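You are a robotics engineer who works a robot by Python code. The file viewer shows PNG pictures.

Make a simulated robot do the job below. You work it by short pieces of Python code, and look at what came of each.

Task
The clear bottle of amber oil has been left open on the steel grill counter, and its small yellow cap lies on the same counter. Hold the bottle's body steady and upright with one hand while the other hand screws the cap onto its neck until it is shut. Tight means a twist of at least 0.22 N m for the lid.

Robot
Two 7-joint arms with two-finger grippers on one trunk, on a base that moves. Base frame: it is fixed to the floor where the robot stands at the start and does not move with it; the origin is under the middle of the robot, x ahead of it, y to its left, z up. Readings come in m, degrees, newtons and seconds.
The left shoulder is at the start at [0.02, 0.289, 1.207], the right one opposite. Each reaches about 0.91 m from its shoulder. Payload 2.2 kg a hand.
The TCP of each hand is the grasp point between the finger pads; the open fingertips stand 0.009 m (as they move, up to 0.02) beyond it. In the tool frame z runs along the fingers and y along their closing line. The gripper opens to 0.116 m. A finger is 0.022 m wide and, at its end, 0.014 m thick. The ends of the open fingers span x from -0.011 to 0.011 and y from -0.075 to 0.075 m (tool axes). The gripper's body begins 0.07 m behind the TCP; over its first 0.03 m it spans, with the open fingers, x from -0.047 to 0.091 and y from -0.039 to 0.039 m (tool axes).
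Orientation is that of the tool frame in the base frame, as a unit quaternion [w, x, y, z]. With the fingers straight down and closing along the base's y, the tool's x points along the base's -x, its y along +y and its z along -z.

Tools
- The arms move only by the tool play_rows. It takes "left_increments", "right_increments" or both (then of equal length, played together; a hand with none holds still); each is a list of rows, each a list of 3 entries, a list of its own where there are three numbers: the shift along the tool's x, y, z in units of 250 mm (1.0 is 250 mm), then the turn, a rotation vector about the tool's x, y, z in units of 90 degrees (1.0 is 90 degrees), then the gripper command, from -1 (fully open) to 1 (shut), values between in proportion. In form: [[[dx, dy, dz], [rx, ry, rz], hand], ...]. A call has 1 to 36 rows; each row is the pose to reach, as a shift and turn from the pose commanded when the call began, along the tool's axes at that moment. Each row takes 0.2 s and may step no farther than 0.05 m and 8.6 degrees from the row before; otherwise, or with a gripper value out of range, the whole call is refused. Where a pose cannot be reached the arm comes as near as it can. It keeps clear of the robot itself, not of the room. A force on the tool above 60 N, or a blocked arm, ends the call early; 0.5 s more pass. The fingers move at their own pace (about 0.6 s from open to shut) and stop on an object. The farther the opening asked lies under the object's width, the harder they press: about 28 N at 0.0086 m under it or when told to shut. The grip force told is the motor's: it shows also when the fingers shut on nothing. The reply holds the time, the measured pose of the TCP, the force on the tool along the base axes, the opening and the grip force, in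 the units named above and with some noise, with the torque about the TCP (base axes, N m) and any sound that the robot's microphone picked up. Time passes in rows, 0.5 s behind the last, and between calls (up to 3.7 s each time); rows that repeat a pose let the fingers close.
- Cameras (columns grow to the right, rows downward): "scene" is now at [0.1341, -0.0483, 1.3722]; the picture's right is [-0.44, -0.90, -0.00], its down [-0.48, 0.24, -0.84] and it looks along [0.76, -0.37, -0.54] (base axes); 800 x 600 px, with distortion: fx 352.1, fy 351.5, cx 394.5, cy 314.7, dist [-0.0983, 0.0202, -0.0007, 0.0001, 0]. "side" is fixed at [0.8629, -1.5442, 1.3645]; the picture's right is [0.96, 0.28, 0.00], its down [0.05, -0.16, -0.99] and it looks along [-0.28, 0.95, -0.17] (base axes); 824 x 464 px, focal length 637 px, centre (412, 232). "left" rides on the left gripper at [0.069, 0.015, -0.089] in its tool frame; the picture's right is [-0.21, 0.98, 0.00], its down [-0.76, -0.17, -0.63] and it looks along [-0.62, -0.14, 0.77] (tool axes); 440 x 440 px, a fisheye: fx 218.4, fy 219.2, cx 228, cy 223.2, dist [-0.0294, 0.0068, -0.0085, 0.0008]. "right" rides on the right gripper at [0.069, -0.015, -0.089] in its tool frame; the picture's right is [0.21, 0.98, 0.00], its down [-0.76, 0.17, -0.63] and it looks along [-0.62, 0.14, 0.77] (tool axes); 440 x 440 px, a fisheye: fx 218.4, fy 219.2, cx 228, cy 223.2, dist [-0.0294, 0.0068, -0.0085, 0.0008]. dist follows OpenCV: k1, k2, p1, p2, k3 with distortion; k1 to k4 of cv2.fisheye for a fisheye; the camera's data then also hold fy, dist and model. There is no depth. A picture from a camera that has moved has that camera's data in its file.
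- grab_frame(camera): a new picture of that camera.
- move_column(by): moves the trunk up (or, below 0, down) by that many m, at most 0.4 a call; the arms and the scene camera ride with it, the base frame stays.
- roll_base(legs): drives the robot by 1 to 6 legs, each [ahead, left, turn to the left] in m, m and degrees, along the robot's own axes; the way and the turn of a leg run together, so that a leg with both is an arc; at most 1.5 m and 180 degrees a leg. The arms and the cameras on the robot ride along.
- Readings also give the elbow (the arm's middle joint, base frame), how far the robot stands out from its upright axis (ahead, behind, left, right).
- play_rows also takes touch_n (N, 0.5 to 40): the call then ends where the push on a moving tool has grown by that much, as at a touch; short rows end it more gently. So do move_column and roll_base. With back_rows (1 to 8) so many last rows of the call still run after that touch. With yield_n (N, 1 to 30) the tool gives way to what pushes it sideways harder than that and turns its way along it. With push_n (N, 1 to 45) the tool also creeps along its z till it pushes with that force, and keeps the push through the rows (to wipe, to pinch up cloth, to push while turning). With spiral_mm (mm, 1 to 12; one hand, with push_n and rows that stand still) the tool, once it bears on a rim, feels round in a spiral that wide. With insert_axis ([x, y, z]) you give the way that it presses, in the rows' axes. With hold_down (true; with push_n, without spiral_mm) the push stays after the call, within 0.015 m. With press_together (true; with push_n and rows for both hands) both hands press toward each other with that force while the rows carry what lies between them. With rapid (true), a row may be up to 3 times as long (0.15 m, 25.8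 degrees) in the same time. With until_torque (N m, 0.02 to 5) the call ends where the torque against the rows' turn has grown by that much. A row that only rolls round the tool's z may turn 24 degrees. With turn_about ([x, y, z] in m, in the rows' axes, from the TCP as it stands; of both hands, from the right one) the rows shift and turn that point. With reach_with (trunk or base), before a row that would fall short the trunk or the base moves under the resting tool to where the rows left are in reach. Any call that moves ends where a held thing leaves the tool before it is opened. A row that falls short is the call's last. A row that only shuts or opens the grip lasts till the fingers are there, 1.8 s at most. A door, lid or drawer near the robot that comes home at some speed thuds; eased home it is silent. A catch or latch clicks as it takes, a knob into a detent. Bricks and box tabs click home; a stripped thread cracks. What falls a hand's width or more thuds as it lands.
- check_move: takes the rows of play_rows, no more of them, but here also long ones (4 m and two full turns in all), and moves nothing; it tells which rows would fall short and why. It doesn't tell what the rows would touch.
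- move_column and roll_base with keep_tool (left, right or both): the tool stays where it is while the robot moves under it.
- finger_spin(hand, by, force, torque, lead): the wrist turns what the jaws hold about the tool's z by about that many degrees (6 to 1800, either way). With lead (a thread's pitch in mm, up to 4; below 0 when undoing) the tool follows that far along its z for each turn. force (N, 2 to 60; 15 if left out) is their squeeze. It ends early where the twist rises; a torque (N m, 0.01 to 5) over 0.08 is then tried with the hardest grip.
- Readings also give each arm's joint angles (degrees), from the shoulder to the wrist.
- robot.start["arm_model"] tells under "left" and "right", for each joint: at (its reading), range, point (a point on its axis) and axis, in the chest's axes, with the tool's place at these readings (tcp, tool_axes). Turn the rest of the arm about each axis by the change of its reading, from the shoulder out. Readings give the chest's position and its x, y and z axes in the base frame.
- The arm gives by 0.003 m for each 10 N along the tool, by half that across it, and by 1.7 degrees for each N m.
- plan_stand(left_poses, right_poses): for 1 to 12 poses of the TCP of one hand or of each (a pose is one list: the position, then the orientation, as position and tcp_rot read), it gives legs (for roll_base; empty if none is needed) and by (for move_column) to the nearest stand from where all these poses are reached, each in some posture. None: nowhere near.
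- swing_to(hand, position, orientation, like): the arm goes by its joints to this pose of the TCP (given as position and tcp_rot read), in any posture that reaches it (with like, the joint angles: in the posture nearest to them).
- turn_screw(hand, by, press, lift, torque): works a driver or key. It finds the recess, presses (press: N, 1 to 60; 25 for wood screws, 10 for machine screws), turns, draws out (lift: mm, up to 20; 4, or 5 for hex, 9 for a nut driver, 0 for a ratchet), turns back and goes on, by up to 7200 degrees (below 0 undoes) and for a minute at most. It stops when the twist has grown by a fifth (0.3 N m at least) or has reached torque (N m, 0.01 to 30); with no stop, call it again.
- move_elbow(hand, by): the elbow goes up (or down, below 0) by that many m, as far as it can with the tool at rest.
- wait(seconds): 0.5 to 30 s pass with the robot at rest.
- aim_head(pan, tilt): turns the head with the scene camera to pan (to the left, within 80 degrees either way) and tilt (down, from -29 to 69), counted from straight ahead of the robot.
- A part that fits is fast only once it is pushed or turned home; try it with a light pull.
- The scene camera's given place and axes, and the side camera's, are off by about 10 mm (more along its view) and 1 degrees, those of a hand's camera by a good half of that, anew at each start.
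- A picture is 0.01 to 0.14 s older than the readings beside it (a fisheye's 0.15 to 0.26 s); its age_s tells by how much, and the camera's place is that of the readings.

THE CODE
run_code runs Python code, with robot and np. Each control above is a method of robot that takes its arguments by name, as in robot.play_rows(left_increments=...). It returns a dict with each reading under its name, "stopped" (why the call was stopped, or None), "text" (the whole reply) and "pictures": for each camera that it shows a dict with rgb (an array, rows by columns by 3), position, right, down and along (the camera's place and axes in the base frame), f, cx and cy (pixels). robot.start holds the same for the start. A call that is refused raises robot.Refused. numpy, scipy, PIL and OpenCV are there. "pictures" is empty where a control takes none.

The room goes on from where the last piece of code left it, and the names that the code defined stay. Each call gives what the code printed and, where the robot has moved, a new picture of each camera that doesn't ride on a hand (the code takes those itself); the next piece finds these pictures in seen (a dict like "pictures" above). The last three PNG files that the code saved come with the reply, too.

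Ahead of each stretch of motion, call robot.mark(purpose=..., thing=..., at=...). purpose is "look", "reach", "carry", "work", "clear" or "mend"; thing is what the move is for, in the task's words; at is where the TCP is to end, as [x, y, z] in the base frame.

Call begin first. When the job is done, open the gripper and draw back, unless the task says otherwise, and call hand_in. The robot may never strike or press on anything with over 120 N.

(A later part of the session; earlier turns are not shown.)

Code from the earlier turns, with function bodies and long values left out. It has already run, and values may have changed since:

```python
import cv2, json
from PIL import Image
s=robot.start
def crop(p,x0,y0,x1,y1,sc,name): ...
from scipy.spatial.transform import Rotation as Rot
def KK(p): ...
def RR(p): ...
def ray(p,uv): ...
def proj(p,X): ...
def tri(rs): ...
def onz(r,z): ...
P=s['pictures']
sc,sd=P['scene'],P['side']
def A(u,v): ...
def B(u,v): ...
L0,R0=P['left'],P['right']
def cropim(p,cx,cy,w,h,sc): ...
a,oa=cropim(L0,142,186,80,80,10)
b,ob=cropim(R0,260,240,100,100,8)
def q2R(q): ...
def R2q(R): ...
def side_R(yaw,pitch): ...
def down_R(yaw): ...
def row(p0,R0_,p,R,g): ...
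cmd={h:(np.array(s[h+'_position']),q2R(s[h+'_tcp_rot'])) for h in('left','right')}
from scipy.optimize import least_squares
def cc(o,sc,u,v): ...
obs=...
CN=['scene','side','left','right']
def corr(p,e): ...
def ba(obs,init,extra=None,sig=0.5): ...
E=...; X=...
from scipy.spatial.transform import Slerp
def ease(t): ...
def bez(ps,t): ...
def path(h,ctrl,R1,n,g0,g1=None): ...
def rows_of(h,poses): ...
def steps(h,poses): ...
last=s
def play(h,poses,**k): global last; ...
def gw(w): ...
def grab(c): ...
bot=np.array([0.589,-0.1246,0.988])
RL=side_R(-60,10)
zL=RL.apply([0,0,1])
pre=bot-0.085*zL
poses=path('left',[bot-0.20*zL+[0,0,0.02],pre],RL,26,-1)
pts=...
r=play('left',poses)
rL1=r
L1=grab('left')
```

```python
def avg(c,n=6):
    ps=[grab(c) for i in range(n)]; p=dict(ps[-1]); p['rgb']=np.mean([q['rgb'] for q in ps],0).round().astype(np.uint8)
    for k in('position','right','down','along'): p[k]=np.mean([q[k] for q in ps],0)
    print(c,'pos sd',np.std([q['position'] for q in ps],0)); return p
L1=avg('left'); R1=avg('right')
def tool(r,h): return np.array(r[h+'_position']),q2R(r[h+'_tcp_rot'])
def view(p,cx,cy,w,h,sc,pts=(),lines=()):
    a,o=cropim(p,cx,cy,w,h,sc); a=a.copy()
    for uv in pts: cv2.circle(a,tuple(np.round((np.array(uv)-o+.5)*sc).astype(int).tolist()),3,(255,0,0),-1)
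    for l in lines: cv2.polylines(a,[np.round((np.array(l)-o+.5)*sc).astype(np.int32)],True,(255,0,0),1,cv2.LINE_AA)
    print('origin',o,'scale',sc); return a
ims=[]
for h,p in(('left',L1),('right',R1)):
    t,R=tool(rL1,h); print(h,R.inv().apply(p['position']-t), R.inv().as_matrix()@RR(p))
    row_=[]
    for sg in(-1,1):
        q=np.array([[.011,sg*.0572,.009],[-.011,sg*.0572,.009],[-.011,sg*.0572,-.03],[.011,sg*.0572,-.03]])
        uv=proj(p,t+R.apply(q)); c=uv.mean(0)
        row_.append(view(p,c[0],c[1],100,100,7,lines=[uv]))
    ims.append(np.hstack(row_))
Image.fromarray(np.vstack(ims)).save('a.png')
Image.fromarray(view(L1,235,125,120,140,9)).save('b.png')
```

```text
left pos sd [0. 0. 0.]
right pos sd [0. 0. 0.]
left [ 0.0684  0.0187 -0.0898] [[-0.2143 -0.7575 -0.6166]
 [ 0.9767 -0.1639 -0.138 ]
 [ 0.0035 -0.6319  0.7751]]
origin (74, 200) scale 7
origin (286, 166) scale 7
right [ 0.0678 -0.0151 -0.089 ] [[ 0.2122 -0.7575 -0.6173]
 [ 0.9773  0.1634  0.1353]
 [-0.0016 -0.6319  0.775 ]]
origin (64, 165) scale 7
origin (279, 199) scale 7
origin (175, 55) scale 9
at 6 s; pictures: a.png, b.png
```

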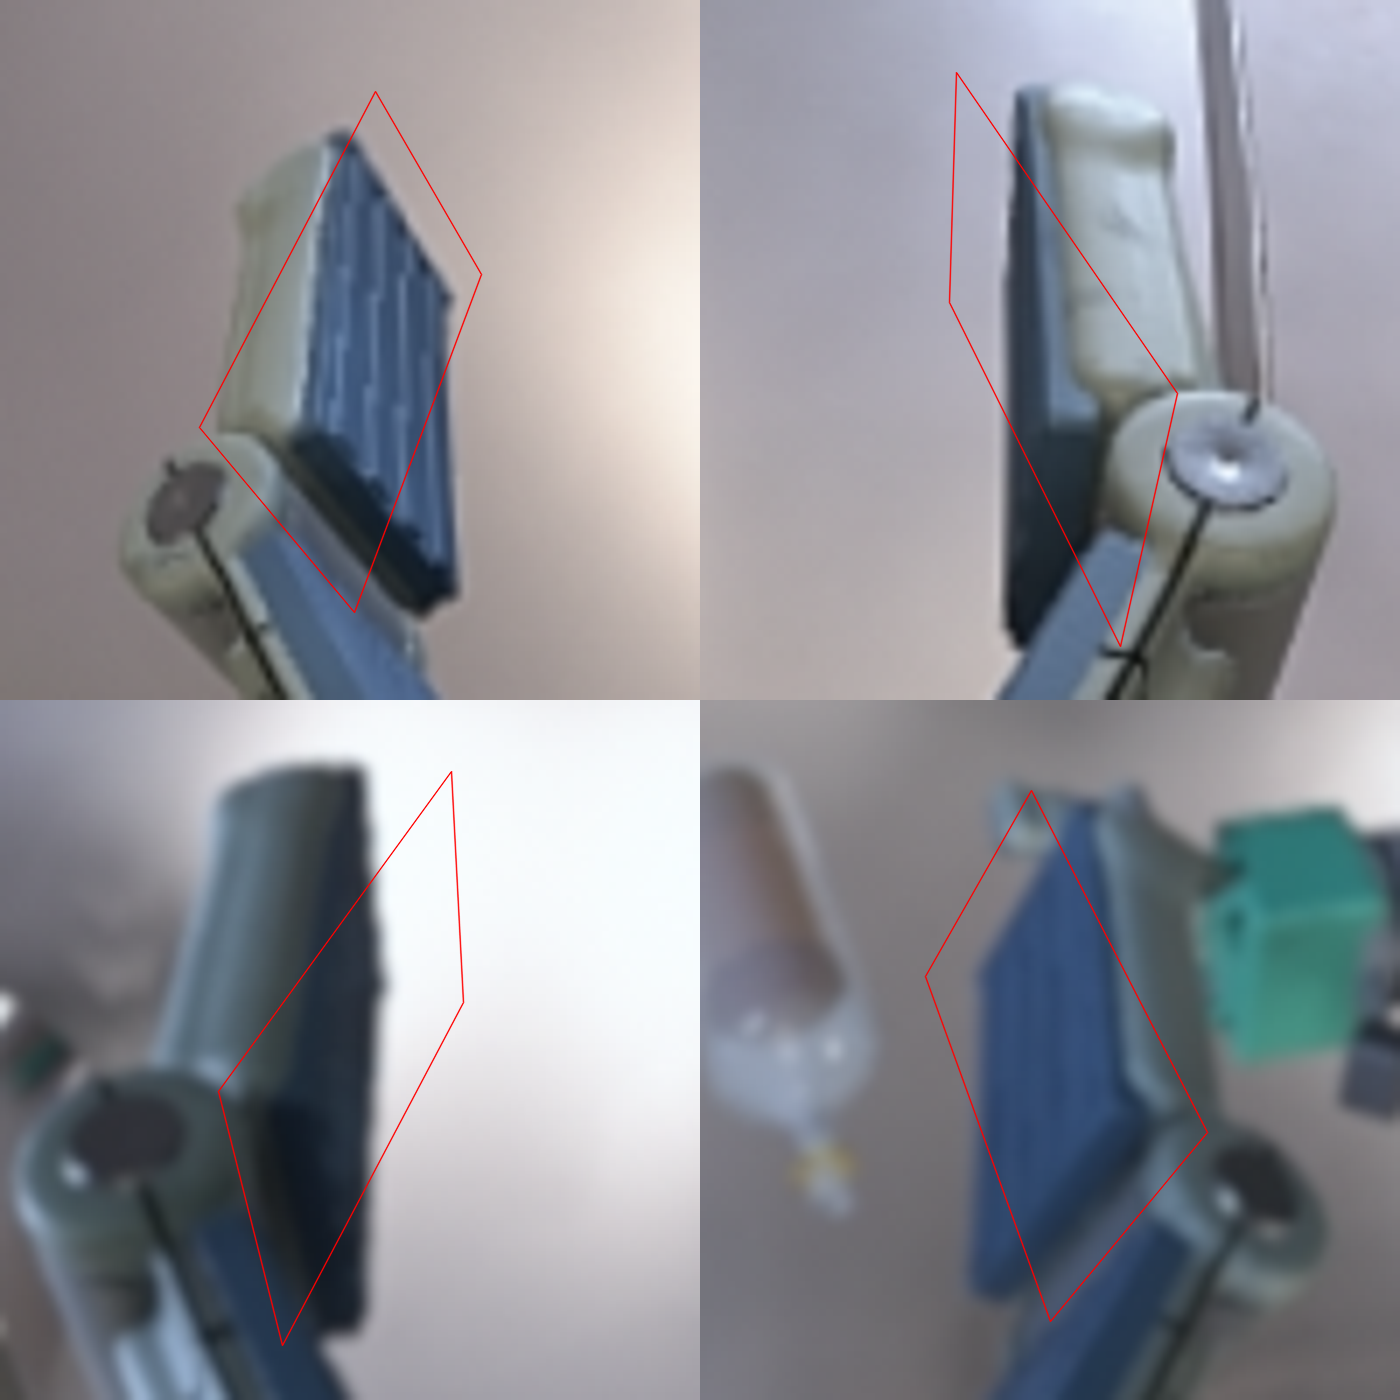

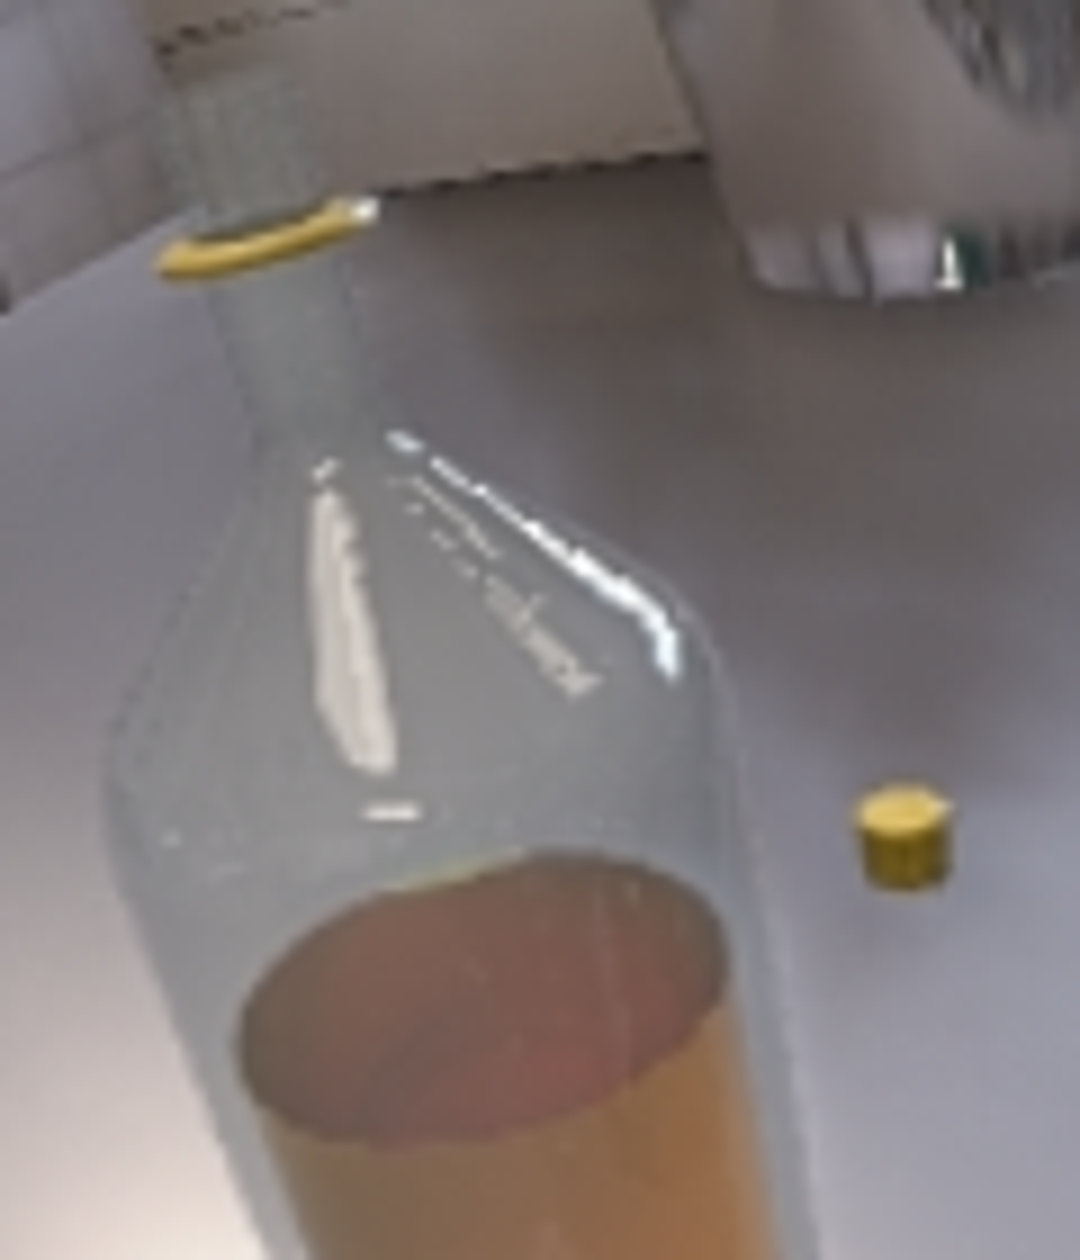

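```python
o=(175,55)
obs+=[('left',L1,'cap',cc(o,9,905,838)),('left',L1,'ring',cc(o,9,267,237)),('left',L1,'oil',cc(o,9,481,986))]
def nomcam(h):
    sg=1 if h=='left' else -1
    p=dict(P[h]); p['position']=np.array([.069,.015*sg,-.089]); p['right']=np.array([-.2124*sg,.9772,0]); p['along']=np.array([-.6170,-.1345*sg,.7754]); p['down']=np.cross(p['along'],p['right']); return p
NC={h:nomcam(h) for h in('left','right')}
fobs=[]
for h,sg,o,d in[('left',-1,(74,200),dict(hinge=(185,503),tn=(345,135),tf=(453,297),bn=(302,432),bf=(457,592))),
 ('left',1,(286,166),dict(hinge=(528,458),tn=(318,90),bn=(352,428),bf=(308,635))),
 ('right',-1,(64,165),dict(hinge=(125,440),tn=(362,68),tf=(385,290),bf=(362,628))),
 ('right',1,(279,199),dict(hinge=(555,487),tn=(378,103),tf=(278,272),bn=(425,405),bf=(272,588)))]:
    for n,uv in d.items(): fobs.append((h,sg,n,cc(o,7,*uv)))
def extra(E,X):
    r=list((X['ring']-X['oil'])[:2]/0.0005)
    for h,sg,n,uv in fobs: r+=list((proj(corr(NC[h],E[h]),X[n]*[1,sg,1])[0]-uv)/(0.6 if n=='hinge' else 1.2))
    r+=[(X['tn'][0]+X['tf'][0])/.0003,(X['bn'][0]+X['bf'][0])/.0003,(X['tn'][0]-.0107)/.0005,(X['bn'][0]-.0107)/.0005,(X['tn'][2]-.0085)/.0007]
    r+=list((X['tn']-X['tf'])[1:]/.0003)+list((X['bn']-X['bf'])[1:]/.0003)
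    return r
init=dict(X); init.update(hinge=np.array([.013,.066,-.03]),tn=np.array([.011,.061,.009]),tf=np.array([-.011,.061,.009]),bn=np.array([.011,.052,-.028]),bf=np.array([-.011,.052,-.028]))
E,X=ba(obs,init,extra,sig=0.7)
t,R=cmd['left']; print(R.inv().apply(X['oil']-t), R.inv().apply(L1['position']-t))
```

```text
cap [ 0.6104 -0.3119  0.8881] +- [0.0017 0.002  0.0021]
ring [ 0.5845 -0.1252  1.064 ] +- [0.0013 0.0013 0.0017]
oil [ 0.5846 -0.1251  0.9851] +- [0.0013 0.0013 0.0017]
hinge [ 0.0113  0.0615 -0.0366] +- [0.001  0.0016 0.0014]
tn [0.0107 0.0652 0.0085] +- [0.0003 0.0014 0.0006]
tf [-0.0107  0.0651  0.0085] +- [0.0004 0.0014 0.0007]
bn [ 0.0105  0.0522 -0.0295] +- [0.0003 0.0011 0.0011]
bf [-0.0104  0.052  -0.0292] +- [0.0004 0.0011 0.0011]
scene [0.0061 0.0002 0.004 ] [-0.3414  0.5744  0.2573]
side [ 0.0012 -0.0011  0.0069] [-0.031   0.0481 -0.174 ]
left [ 0.0035 -0.0008 -0.0078] [-0.0739 -0.3969  0.3611]
right [ 0.0006  0.0017 -0.0021] [0.0108 0.0311 0.238 ]
res px [-0.1  0.3  0.1 -0.2  0.1 -0.1  0.2 -0.4 -0.1  0.4 -0.1  0.  -0.2  0.1
 -0.2  0.  -0.4 -0.2 -0.5 -0.1  0.5 -0.1  0.1 -0.1  0.   0.3 -0.2  0.
 -0.1  0. ] cost 11.112125868731267
[-0.0032  0.0041  0.0838] [ 0.0692  0.0181 -0.0928]
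at 6 s; pictures: none, as the robot has not moved
```

```python
t,R=cmd['left']; tgt=t+R.apply([0.004,0.0015,0.087])
robot.mark(purpose='reach',thing='clear bottle of amber oil',at=tgt.tolist())
poses=path('left',[tgt],R,8,-1)
poses=[(p,R_,g) for (p,R_,_),g in zip(poses,[-1]*5+[gw(.105),gw(.092),gw(.08)])]
poses+=[(tgt,R,gw(w)) for w in(.068,.060,.050)]
rL2=play('left',poses); print(tgt)
L2=grab('left'); print(L2['position'],R.inv().apply(L2['position']-tgt))
Image.fromarray(L2['rgb']).resize((1320,1320),Image.BICUBIC).save('a.png')
```

```text
clock: 10.0
left_position: [0.5863, -0.1259, 0.9926]
left_tcp_rot: [0.321, 0.664, -0.382, 0.557]
left_wrist_force: [0.6, 0.6, -0.7]
left_mean force: [-0.15, 0.11, 0.11]
left_torque: [0.01, 0.02, -0.04]
left_grip_width: 0.056
left_gripper_force: 24.3
left_joint angles: [62.4, 16.0, 99.1, 88.3, 17.1, 14.1, 47.2]
left_elbow: [0.3413, 0.3595, 1.0459]
right_position: [0.3375, -0.3325, 1.2636]
right_tcp_rot: [-0.001, 0.0, 1.0, 0.001]
right_wrist_force: [0.4, 0.6, 1.0]
right_mean force: [-0.1, -0.14, 0.04]
right_torque: [-0.03, 0.02, 0.0]
right_grip_width: 0.1145
right_gripper_force: 0.0
right_joint angles: [170.0, 50.8, 40.0, 118.3, -44.2, -91.1, 46.4]
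right_elbow: [0.0862, -0.5578, 1.4471]
left joints allow a turn about the tool's z of: [320.0, -200.0]
trunk travel left (down, up): [-0.35, 0.14]
robot x, y, heading: [-0.0025, 0.0032, 0.0]
stands out: [0.632, 0.274, 0.426, 0.645]
chest position: [0.0042, -0.0023, 1.2048]
chest axes: [[1.0, 0.0, -0.0037], [0.0, 1.0, 0.002], [0.0037, -0.002, 1.0]]
head pan, tilt: [-26.2, 32.2]
[ 0.589  -0.1277  0.9916]
[ 0.5343 -0.0675  1.0768] [ 0.0701  0.0173 -0.0931]
at 10 s; pictures: scene, side, a.png
```

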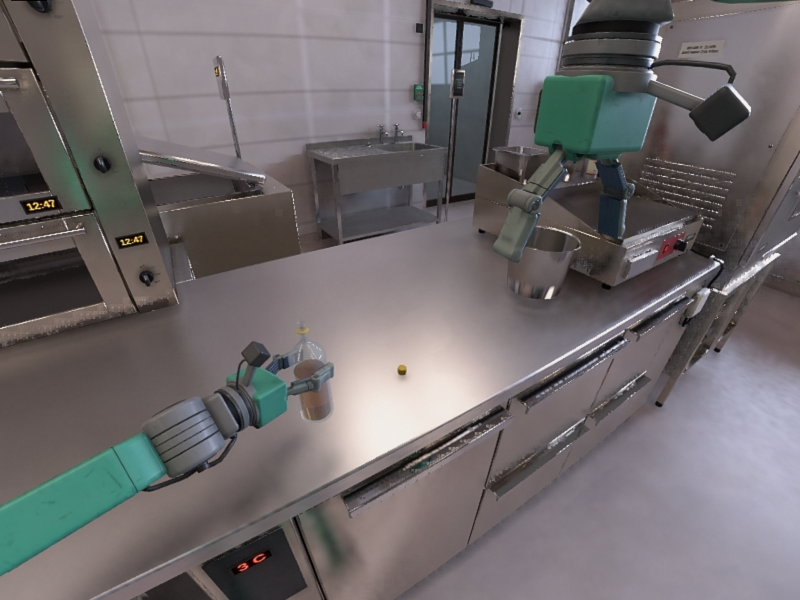

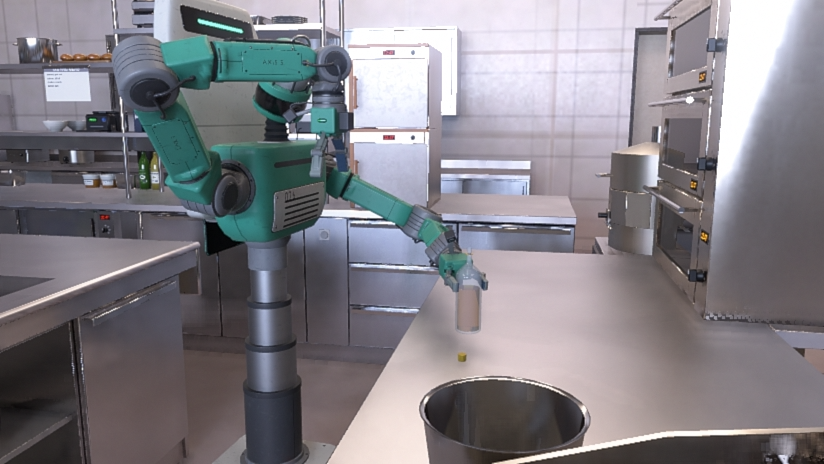

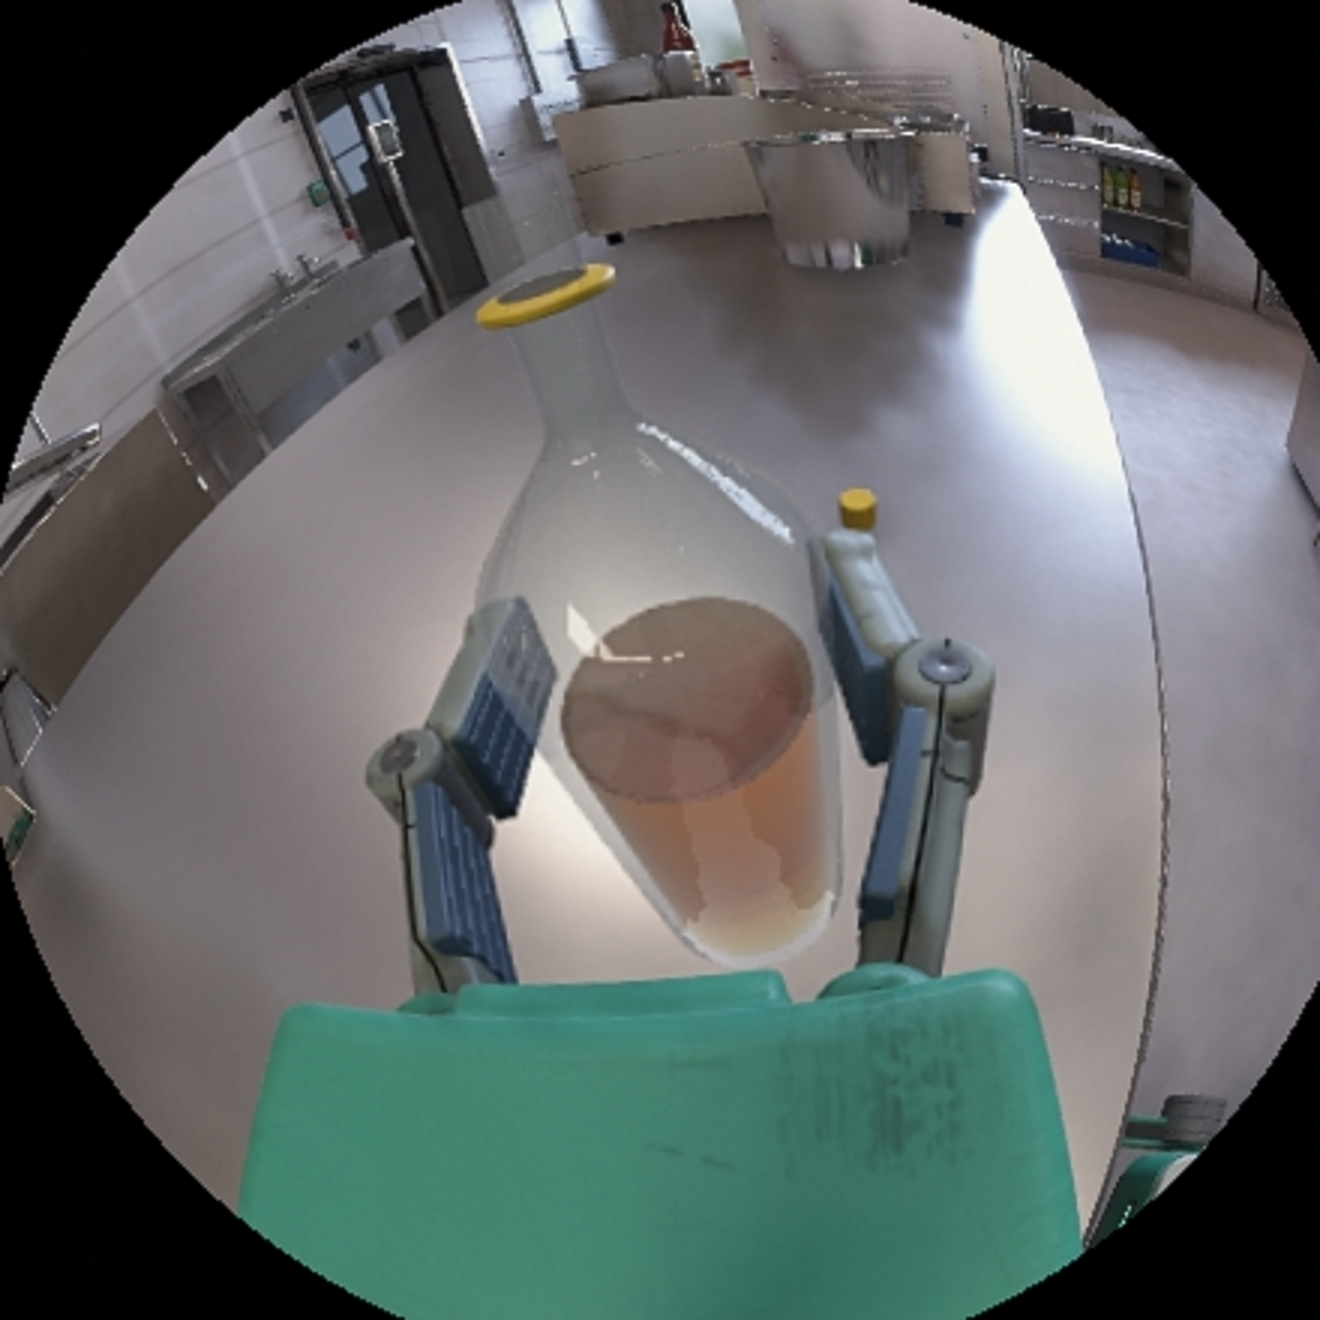

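```python
L2=avg('left')
cmd['right']=(np.array([0.3375,-0.3328,1.2633]),q2R([-0.001,0,1,0.001]))
cap=np.array([0.6105,-0.312,0.888]); RRt=down_R(130)
pre=np.array([cap[0],cap[1],0.942])
poses=path('right',[[0.56,-0.316,1.17],pre+[0,0,0.10],pre],RRt,25,-1,gw(0.036))
print(steps('right',poses))
chk=robot.check_move(right_increments=rows_of('right',poses+[(cap+[0,0,.015],RRt,0),(np.array([.6,-.25,1.11]),RRt,0),(np.array([.585,-.125,1.11]),RRt,0)]+[(np.array([.585,-.125,1.09]),down_R(130-a),0) for a in(0,90,180,240,280,320)]))
print(chk['text'])
```

```text
left pos sd [0. 0. 0.]
(np.float64(0.02840288460204344), np.float64(7.795843204380219))
every row is in reach
at 10 s; pictures: scene, side
```

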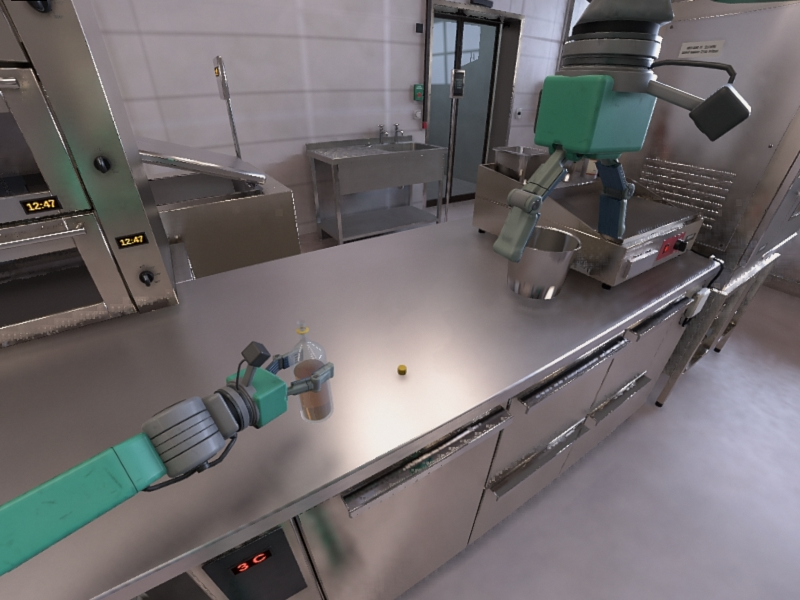

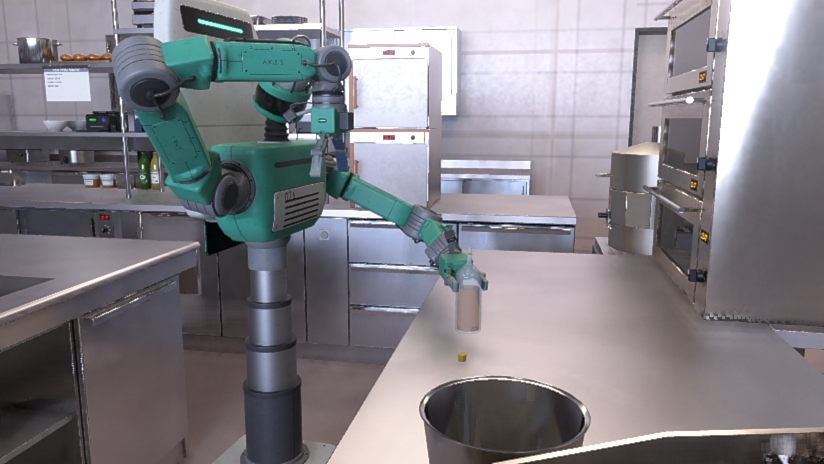

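```python
robot.mark(purpose='reach',thing='small yellow cap',at=[0.6105,-0.312,0.904])
rR2=play('right',poses)
R2=avg('right'); L3=avg('left'); S3=avg('side'); C3=avg('scene')
t,R=cmd['right']; print(R.inv().apply(R2['position']-t))
print(proj(corr(R2,E['right']),X['cap']))
Image.fromarray(np.hstack([L3['rgb'],R2['rgb']])).resize((1760,880),Image.BICUBIC).save('a.png')
Image.fromarray(view(R2,225,205,160,140,8)).save('b.png')
Image.fromarray(np.hstack([view(L3,285,155,70,90,9),view(S3,462,335,60,90,9),view(C3,402,350,60,90,9)])).save('c.png')
```

```text
clock: 16.0
left_position: [0.5863, -0.1261, 0.9926]
left_tcp_rot: [0.322, 0.663, -0.382, 0.557]
left_wrist_force: [0.7, 0.8, -0.1]
left_torque: [0.04, 0.08, -0.04]
left_grip_width: 0.056
left_gripper_force: 24.5
left_joint angles: [62.3, 16.0, 99.2, 88.6, 16.9, 14.4, 47.2]
left_elbow: [0.3413, 0.3595, 1.0459]
right_position: [0.61, -0.3113, 0.9441]
right_tcp_rot: [0.0, 0.906, -0.424, -0.001]
right_wrist_force: [-0.2, -0.2, 0.6]
right_torque: [0.02, 0.03, 0.0]
right_grip_width: 0.0347
right_gripper_force: 0.1
right_joint angles: [103.6, 34.5, 57.9, 77.0, -72.8, -69.3, -93.6]
right_elbow: [0.331, -0.4735, 1.2666]
right joints allow a turn about the tool's z of: [330.0, -80.0]
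trunk travel left (down, up): [-0.35, 0.14]
robot x, y, heading: [-0.0025, 0.0032, 0.0]
stands out: [0.693, 0.274, 0.427, 0.559]
chest position: [0.0059, -0.0033, 1.2057]
chest axes: [[1.0, 0.0, -0.005], [0.0, 1.0, 0.0016], [0.005, -0.0016, 1.0]]
head pan, tilt: [-26.2, 32.2]
right pos sd [0. 0. 0.]
left pos sd [0. 0. 0.]
side pos sd [0. 0. 0.]
scene pos sd [0. 0. 0.]
[ 0.069  -0.0155 -0.0897]
[[228.0016 171.832 ]]
origin (145, 135) scale 8
origin (250, 110) scale 9
origin (432, 290) scale 9
origin (372, 305) scale 9
at 16 s; pictures: scene, side, a.png, b.png, c.png
```

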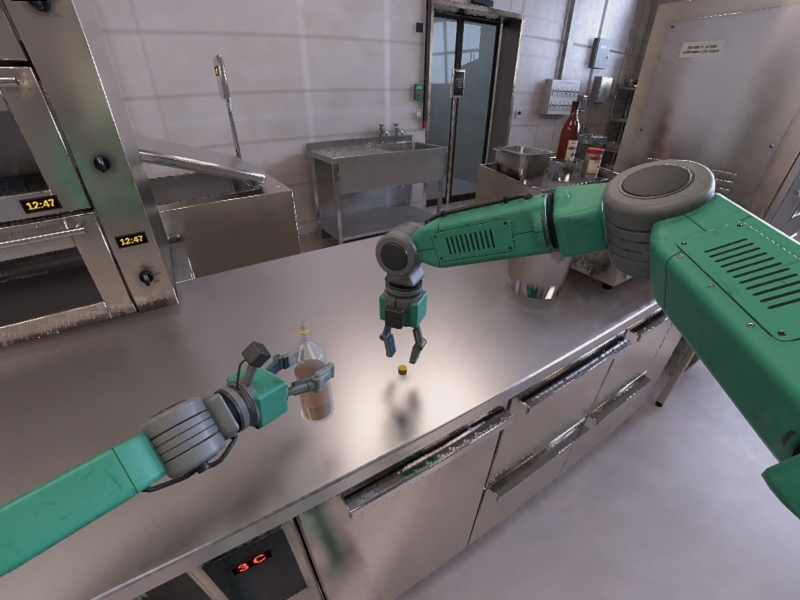

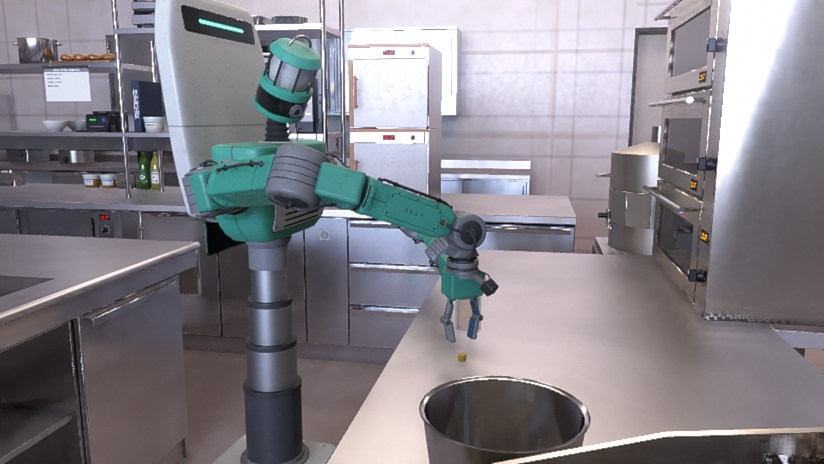

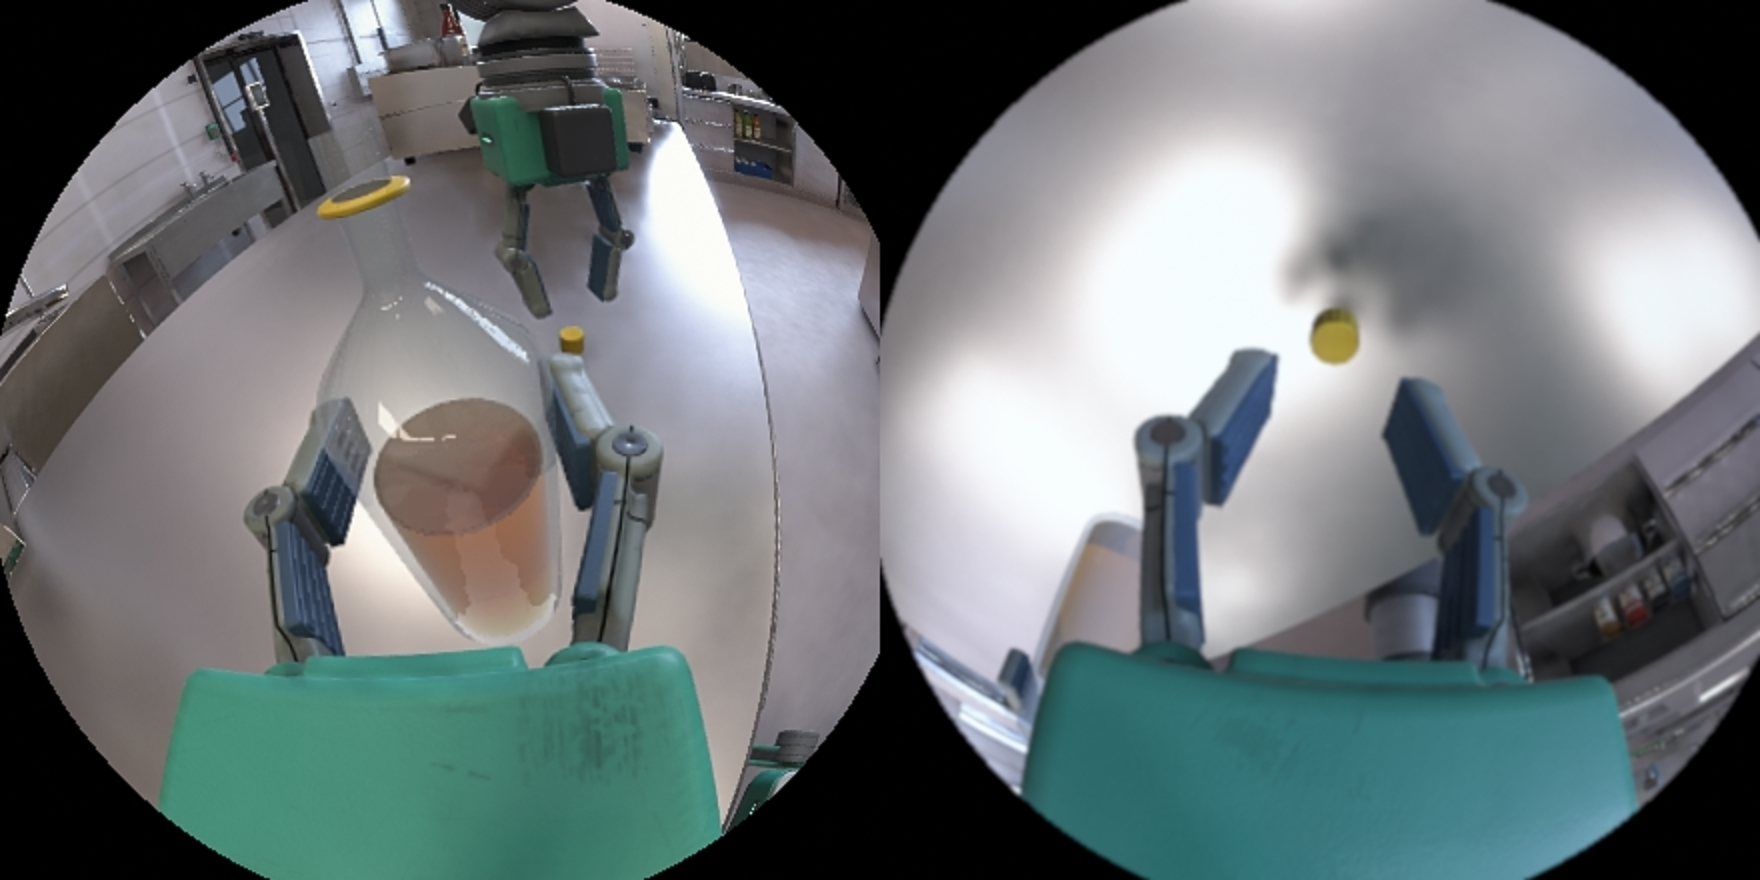

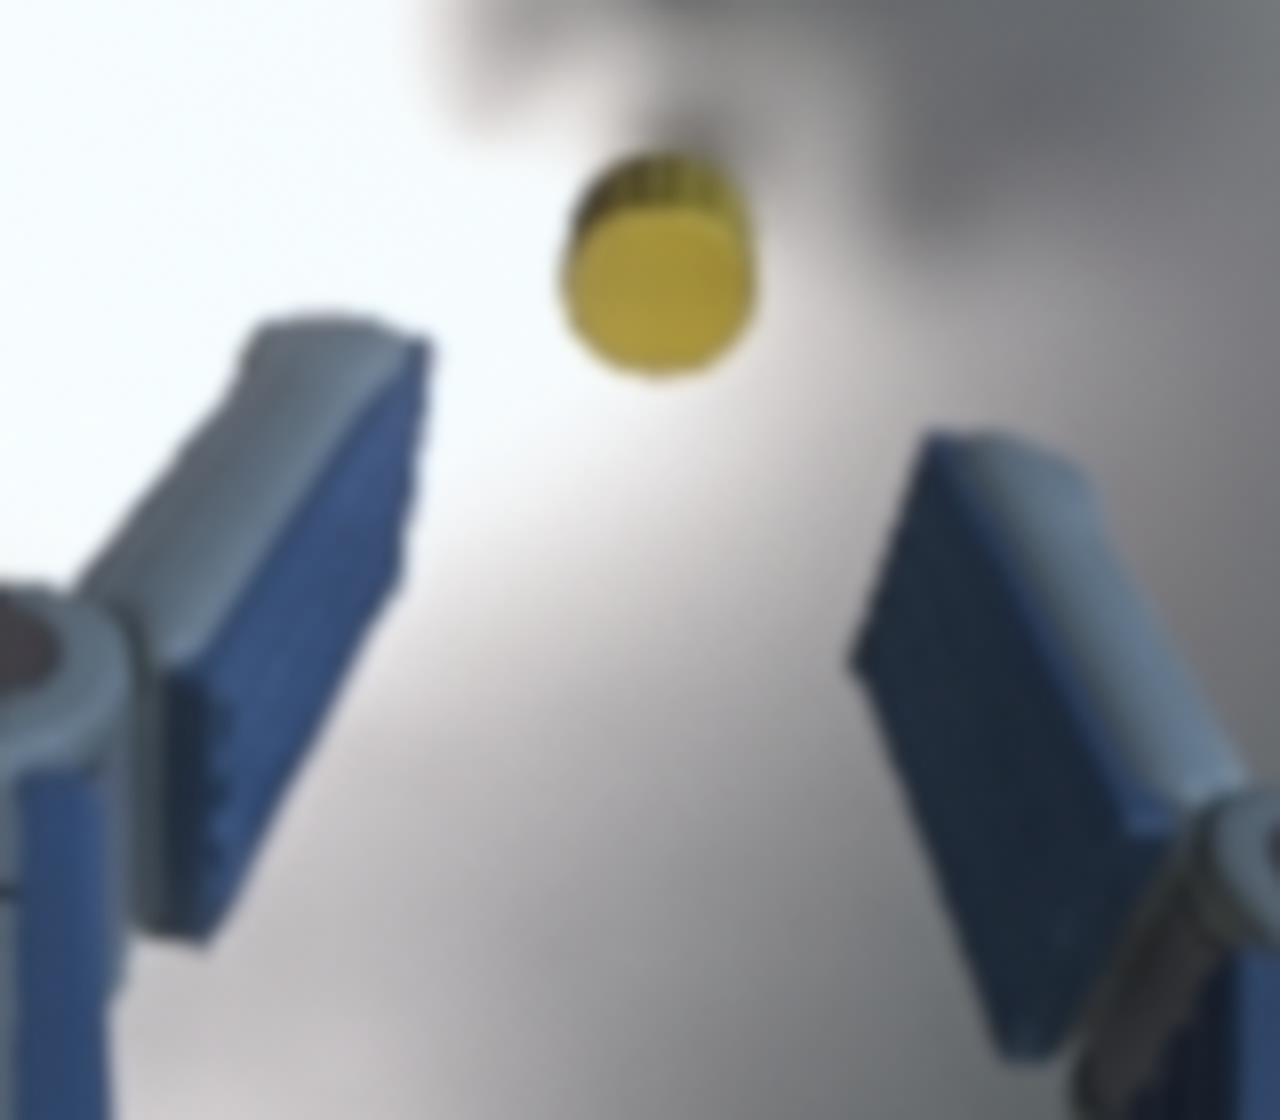

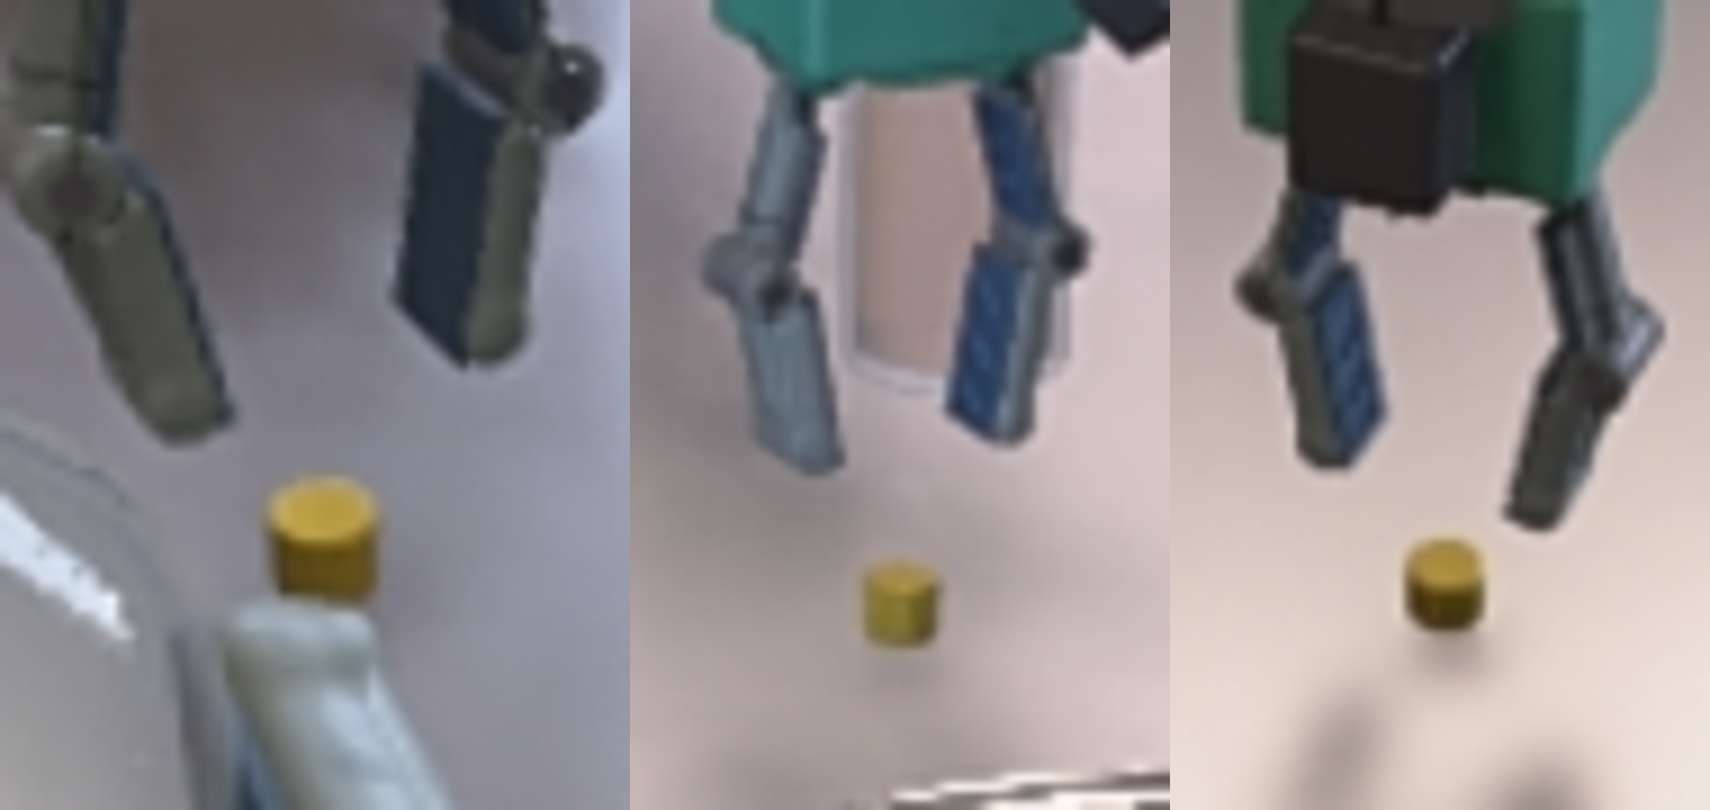

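```python
oR,oL,oS,oC=(145,135),(250,110),(432,290),(372,305)
obs2=obs+[('right',R2,'captop',cc(oR,8,659,291)),('left',L3,'captop',cc(oL,9,323,510)),('side',S3,'captop',cc(oS,9,272,577)),('scene',C3,'captop',cc(oC,9,275,563))]
def toolpose_from_cam(p,h):
    Rm=RR(p)@RR(NC[h]).T; R=Rot.from_matrix(Rm); return p['position']-R.apply(NC[h]['position']),R
tR,RRm=toolpose_from_cam(R2,'right'); print(tR,R2q(RRm))
tips=[('right',R2,1,-1,cc(oR,8,432,342)),('right',R2,-1,-1,cc(oR,8,403,585)),('right',R2,1,1,cc(oR,8,928,435)),('right',R2,-1,1,cc(oR,8,850,660)),
('left',L3,-1,-1,cc(oL,9,232,418)),('left',L3,-1,1,cc(oL,9,465,365)),('left',L3,1,1,cc(oL,9,393,300)),
('side',S3,-1,-1,cc(oS,9,318,412)),('side',S3,1,-1,cc(oS,9,365,442)),('side',S3,1,1,cc(oS,9,215,462)),
('scene',C3,1,-1,cc(oC,9,216,415)),('scene',C3,-1,-1,cc(oC,9,182,463)),('scene',C3,-1,1,cc(oC,9,333,515))]
bases=[(1,-1,(200,675)),(-1,-1,(208,945)),(1,1,(1128,832)),(-1,1,(1005,1060))]
def extra2(E,X):
    r=extra(E,X)
    for c,p,sx,sy,uv in tips: r+=list((proj(corr(p,E[c]),tR+RRm.apply(X['tip2']*[sx,sy,1]))[0]-uv)/0.8)
    for sx,sy,uv in bases: r+=list((proj(corr(R2,E['right']),tR+RRm.apply(X['base2']*[sx,sy,1]))[0]-cc(oR,8,*uv))/1.2)
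    r+=[(X['tip2'][0]-.0107)/.0005,(X['base2'][0]-.0107)/.0005]+list((X['captop']-X['cap']-[0,0,.007])/[.0003,.0003,.001])
    return r
init=dict(X); init.update(captop=X['cap']+[0,0,.007],tip2=np.array([.011,.017,.019]),base2=np.array([.011,.027,-.019]))
E,X=ba(obs2,init,extra2,sig=0.7)
print('cap top in tool',RRm.inv().apply(X['captop']-tR))
def circ(c,r,n=48,R=None):
    a=np.linspace(0,2*np.pi,n,endpoint=False); q=np.c_[r*np.cos(a),r*np.sin(a),0*a]; return c+(q if R is None else R.apply(q))
ims=[]
for c,p,w,k in(('right',R2,40,12),('left',L3,24,20),('side',S3,20,24),('scene',C3,20,24)):
    q=corr(p,E[c]); m=proj(q,X['cap'])[0]
    ims.append(view(p,m[0],m[1],w,w,k,lines=[proj(q,circ(X['captop'],.0084)),proj(q,circ(X['captop']-[0,0,.014],.0084))]))
Image.fromarray(np.hstack(ims)).save('a.png')
```

```text
[ 0.6108 -0.3113  0.9429] [-0.0014603880297140931, 0.9059906691573072, -0.4232935333024736, -0.0011659035144313107]
cap [ 0.6127 -0.3131  0.8857] +- [0.0005 0.0006 0.0009]
ring [ 0.5859 -0.1263  1.0625] +- [0.0008 0.0009 0.0009]
oil [ 0.586  -0.1262  0.9835] +- [0.0008 0.0009 0.001 ]
hinge [ 0.0118  0.06   -0.0362] +- [0.0009 0.001  0.0011]
tn [0.0107 0.0642 0.0087] +- [0.0003 0.0007 0.0006]
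tf [-0.0106  0.0641  0.0087] +- [0.0004 0.0008 0.0006]
bn [ 0.0104  0.0515 -0.0286] +- [0.0003 0.0006 0.0008]
bf [-0.0103  0.0513 -0.0284] +- [0.0003 0.0006 0.0008]
captop [ 0.6128 -0.3131  0.8925] +- [0.0005 0.0005 0.0008]
tip2 [0.0106 0.018  0.019 ] +- [0.0002 0.0003 0.0006]
base2 [ 0.0104  0.0253 -0.0207] +- [0.0003 0.0004 0.0008]
scene [0.0064 0.0001 0.0078] [-0.4334  0.5451  0.3174]
side [0.0024 0.0001 0.0047] [-0.0852  0.0342 -0.4153]
left [ 0.0035 -0.0012 -0.0056] [-0.1268 -0.4897  0.3059]
right [ 0.0013  0.0013 -0.0002] [-0.0305 -0.1892  0.2559]
res px [ 0.1  0.1  0.1 -0.2  0.2 -0.1  0.1 -0.3 -0.1  0.3 -0.3 -0.1  0.2  0.2
 -0.2  0.1 -0.3 -0.1 -0.6 -0.   0.4 -0.1  0.1 -0.1 -0.2  0.5 -0.2  0.1
 -0.1  0.1  0.3  0.1 -0.1  0.2  0.2 -0.4  0.   0. ] cost 18.08930788041665
cap top in tool [ 0.0028 -0.0002  0.0504]
origin (207, 147) scale 12
origin (274, 158) scale 20
origin (452, 346) scale 24
origin (392, 360) scale 24
at 16 s; pictures: a.png
```

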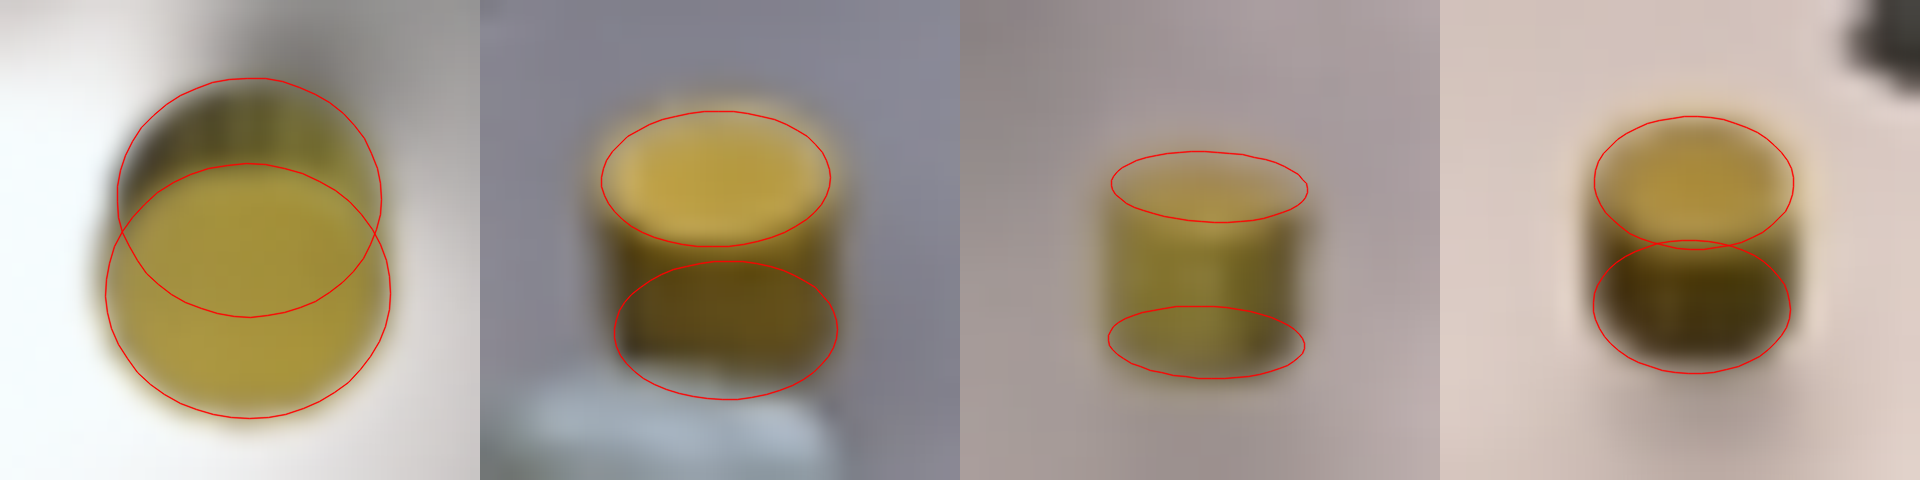

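```python
t,R=cmd['right']; tgt=t+R.apply([0.0028,-0.0002,0.0410])
robot.mark(purpose='reach',thing='small yellow cap',at=tgt.tolist())
poses=path('right',[tgt+[0,0,.02],tgt],R,6,gw(.036),gw(.028))+[(tgt,R,gw(.019)),(tgt,R,gw(.010)),(tgt,R,1)]
rR3=play('right',poses)
R3=avg('right'); L4=avg('left'); S4=avg('side'); C4=avg('scene')
Image.fromarray(view(R3,225,205,160,140,7)).save('b.png')
Image.fromarray(np.hstack([view(L4,285,160,50,60,12),view(S4,462,345,50,60,12),view(C4,402,360,50,60,12)])).save('c.png')
```

```text
clock: 18.5
left_position: [0.5864, -0.1261, 0.9925]
left_tcp_rot: [0.322, 0.664, -0.382, 0.557]
left_wrist_force: [-0.7, 0.3, 0.1]
left_mean force: [-0.06, -0.06, -0.08]
left_torque: [0.0, 0.06, -0.01]
left_grip_width: 0.056
left_gripper_force: 24.9
left_joint angles: [62.3, 16.0, 99.2, 88.6, 17.0, 14.4, 47.2]
left_elbow: [0.3413, 0.3595, 1.0459]
right_position: [0.6119, -0.3132, 0.9032]
right_tcp_rot: [-0.001, 0.907, -0.422, 0.003]
right_wrist_force: [-0.1, 0.2, -0.2]
right_mean force: [0.21, -0.3, -0.02]
right_torque: [0.03, 0.02, 0.03]
right_grip_width: 0.0163
right_gripper_force: 28.0
right_joint angles: [100.2, 33.3, 56.1, 75.0, -73.6, -65.1, -94.5]
right_elbow: [0.3378, -0.4695, 1.2461]
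right joints allow a turn about the tool's z of: [330.0, -70.0]
trunk travel left (down, up): [-0.35, 0.14]
robot x, y, heading: [-0.0025, 0.0032, 0.0]
stands out: [0.695, 0.274, 0.427, 0.553]
chest position: [0.006, -0.0032, 1.2057]
chest axes: [[1.0, 0.0, -0.0052], [0.0, 1.0, 0.0016], [0.0052, -0.0016, 1.0]]
head pan, tilt: [-26.2, 32.2]
right pos sd [0. 0. 0.]
left pos sd [0. 0. 0.]
side pos sd [0. 0. 0.]
scene pos sd [0. 0. 0.]
origin (145, 135) scale 7
origin (260, 130) scale 12
origin (437, 315) scale 12
origin (377, 330) scale 12
at 19 s; pictures: scene, side, b.png, c.png
```

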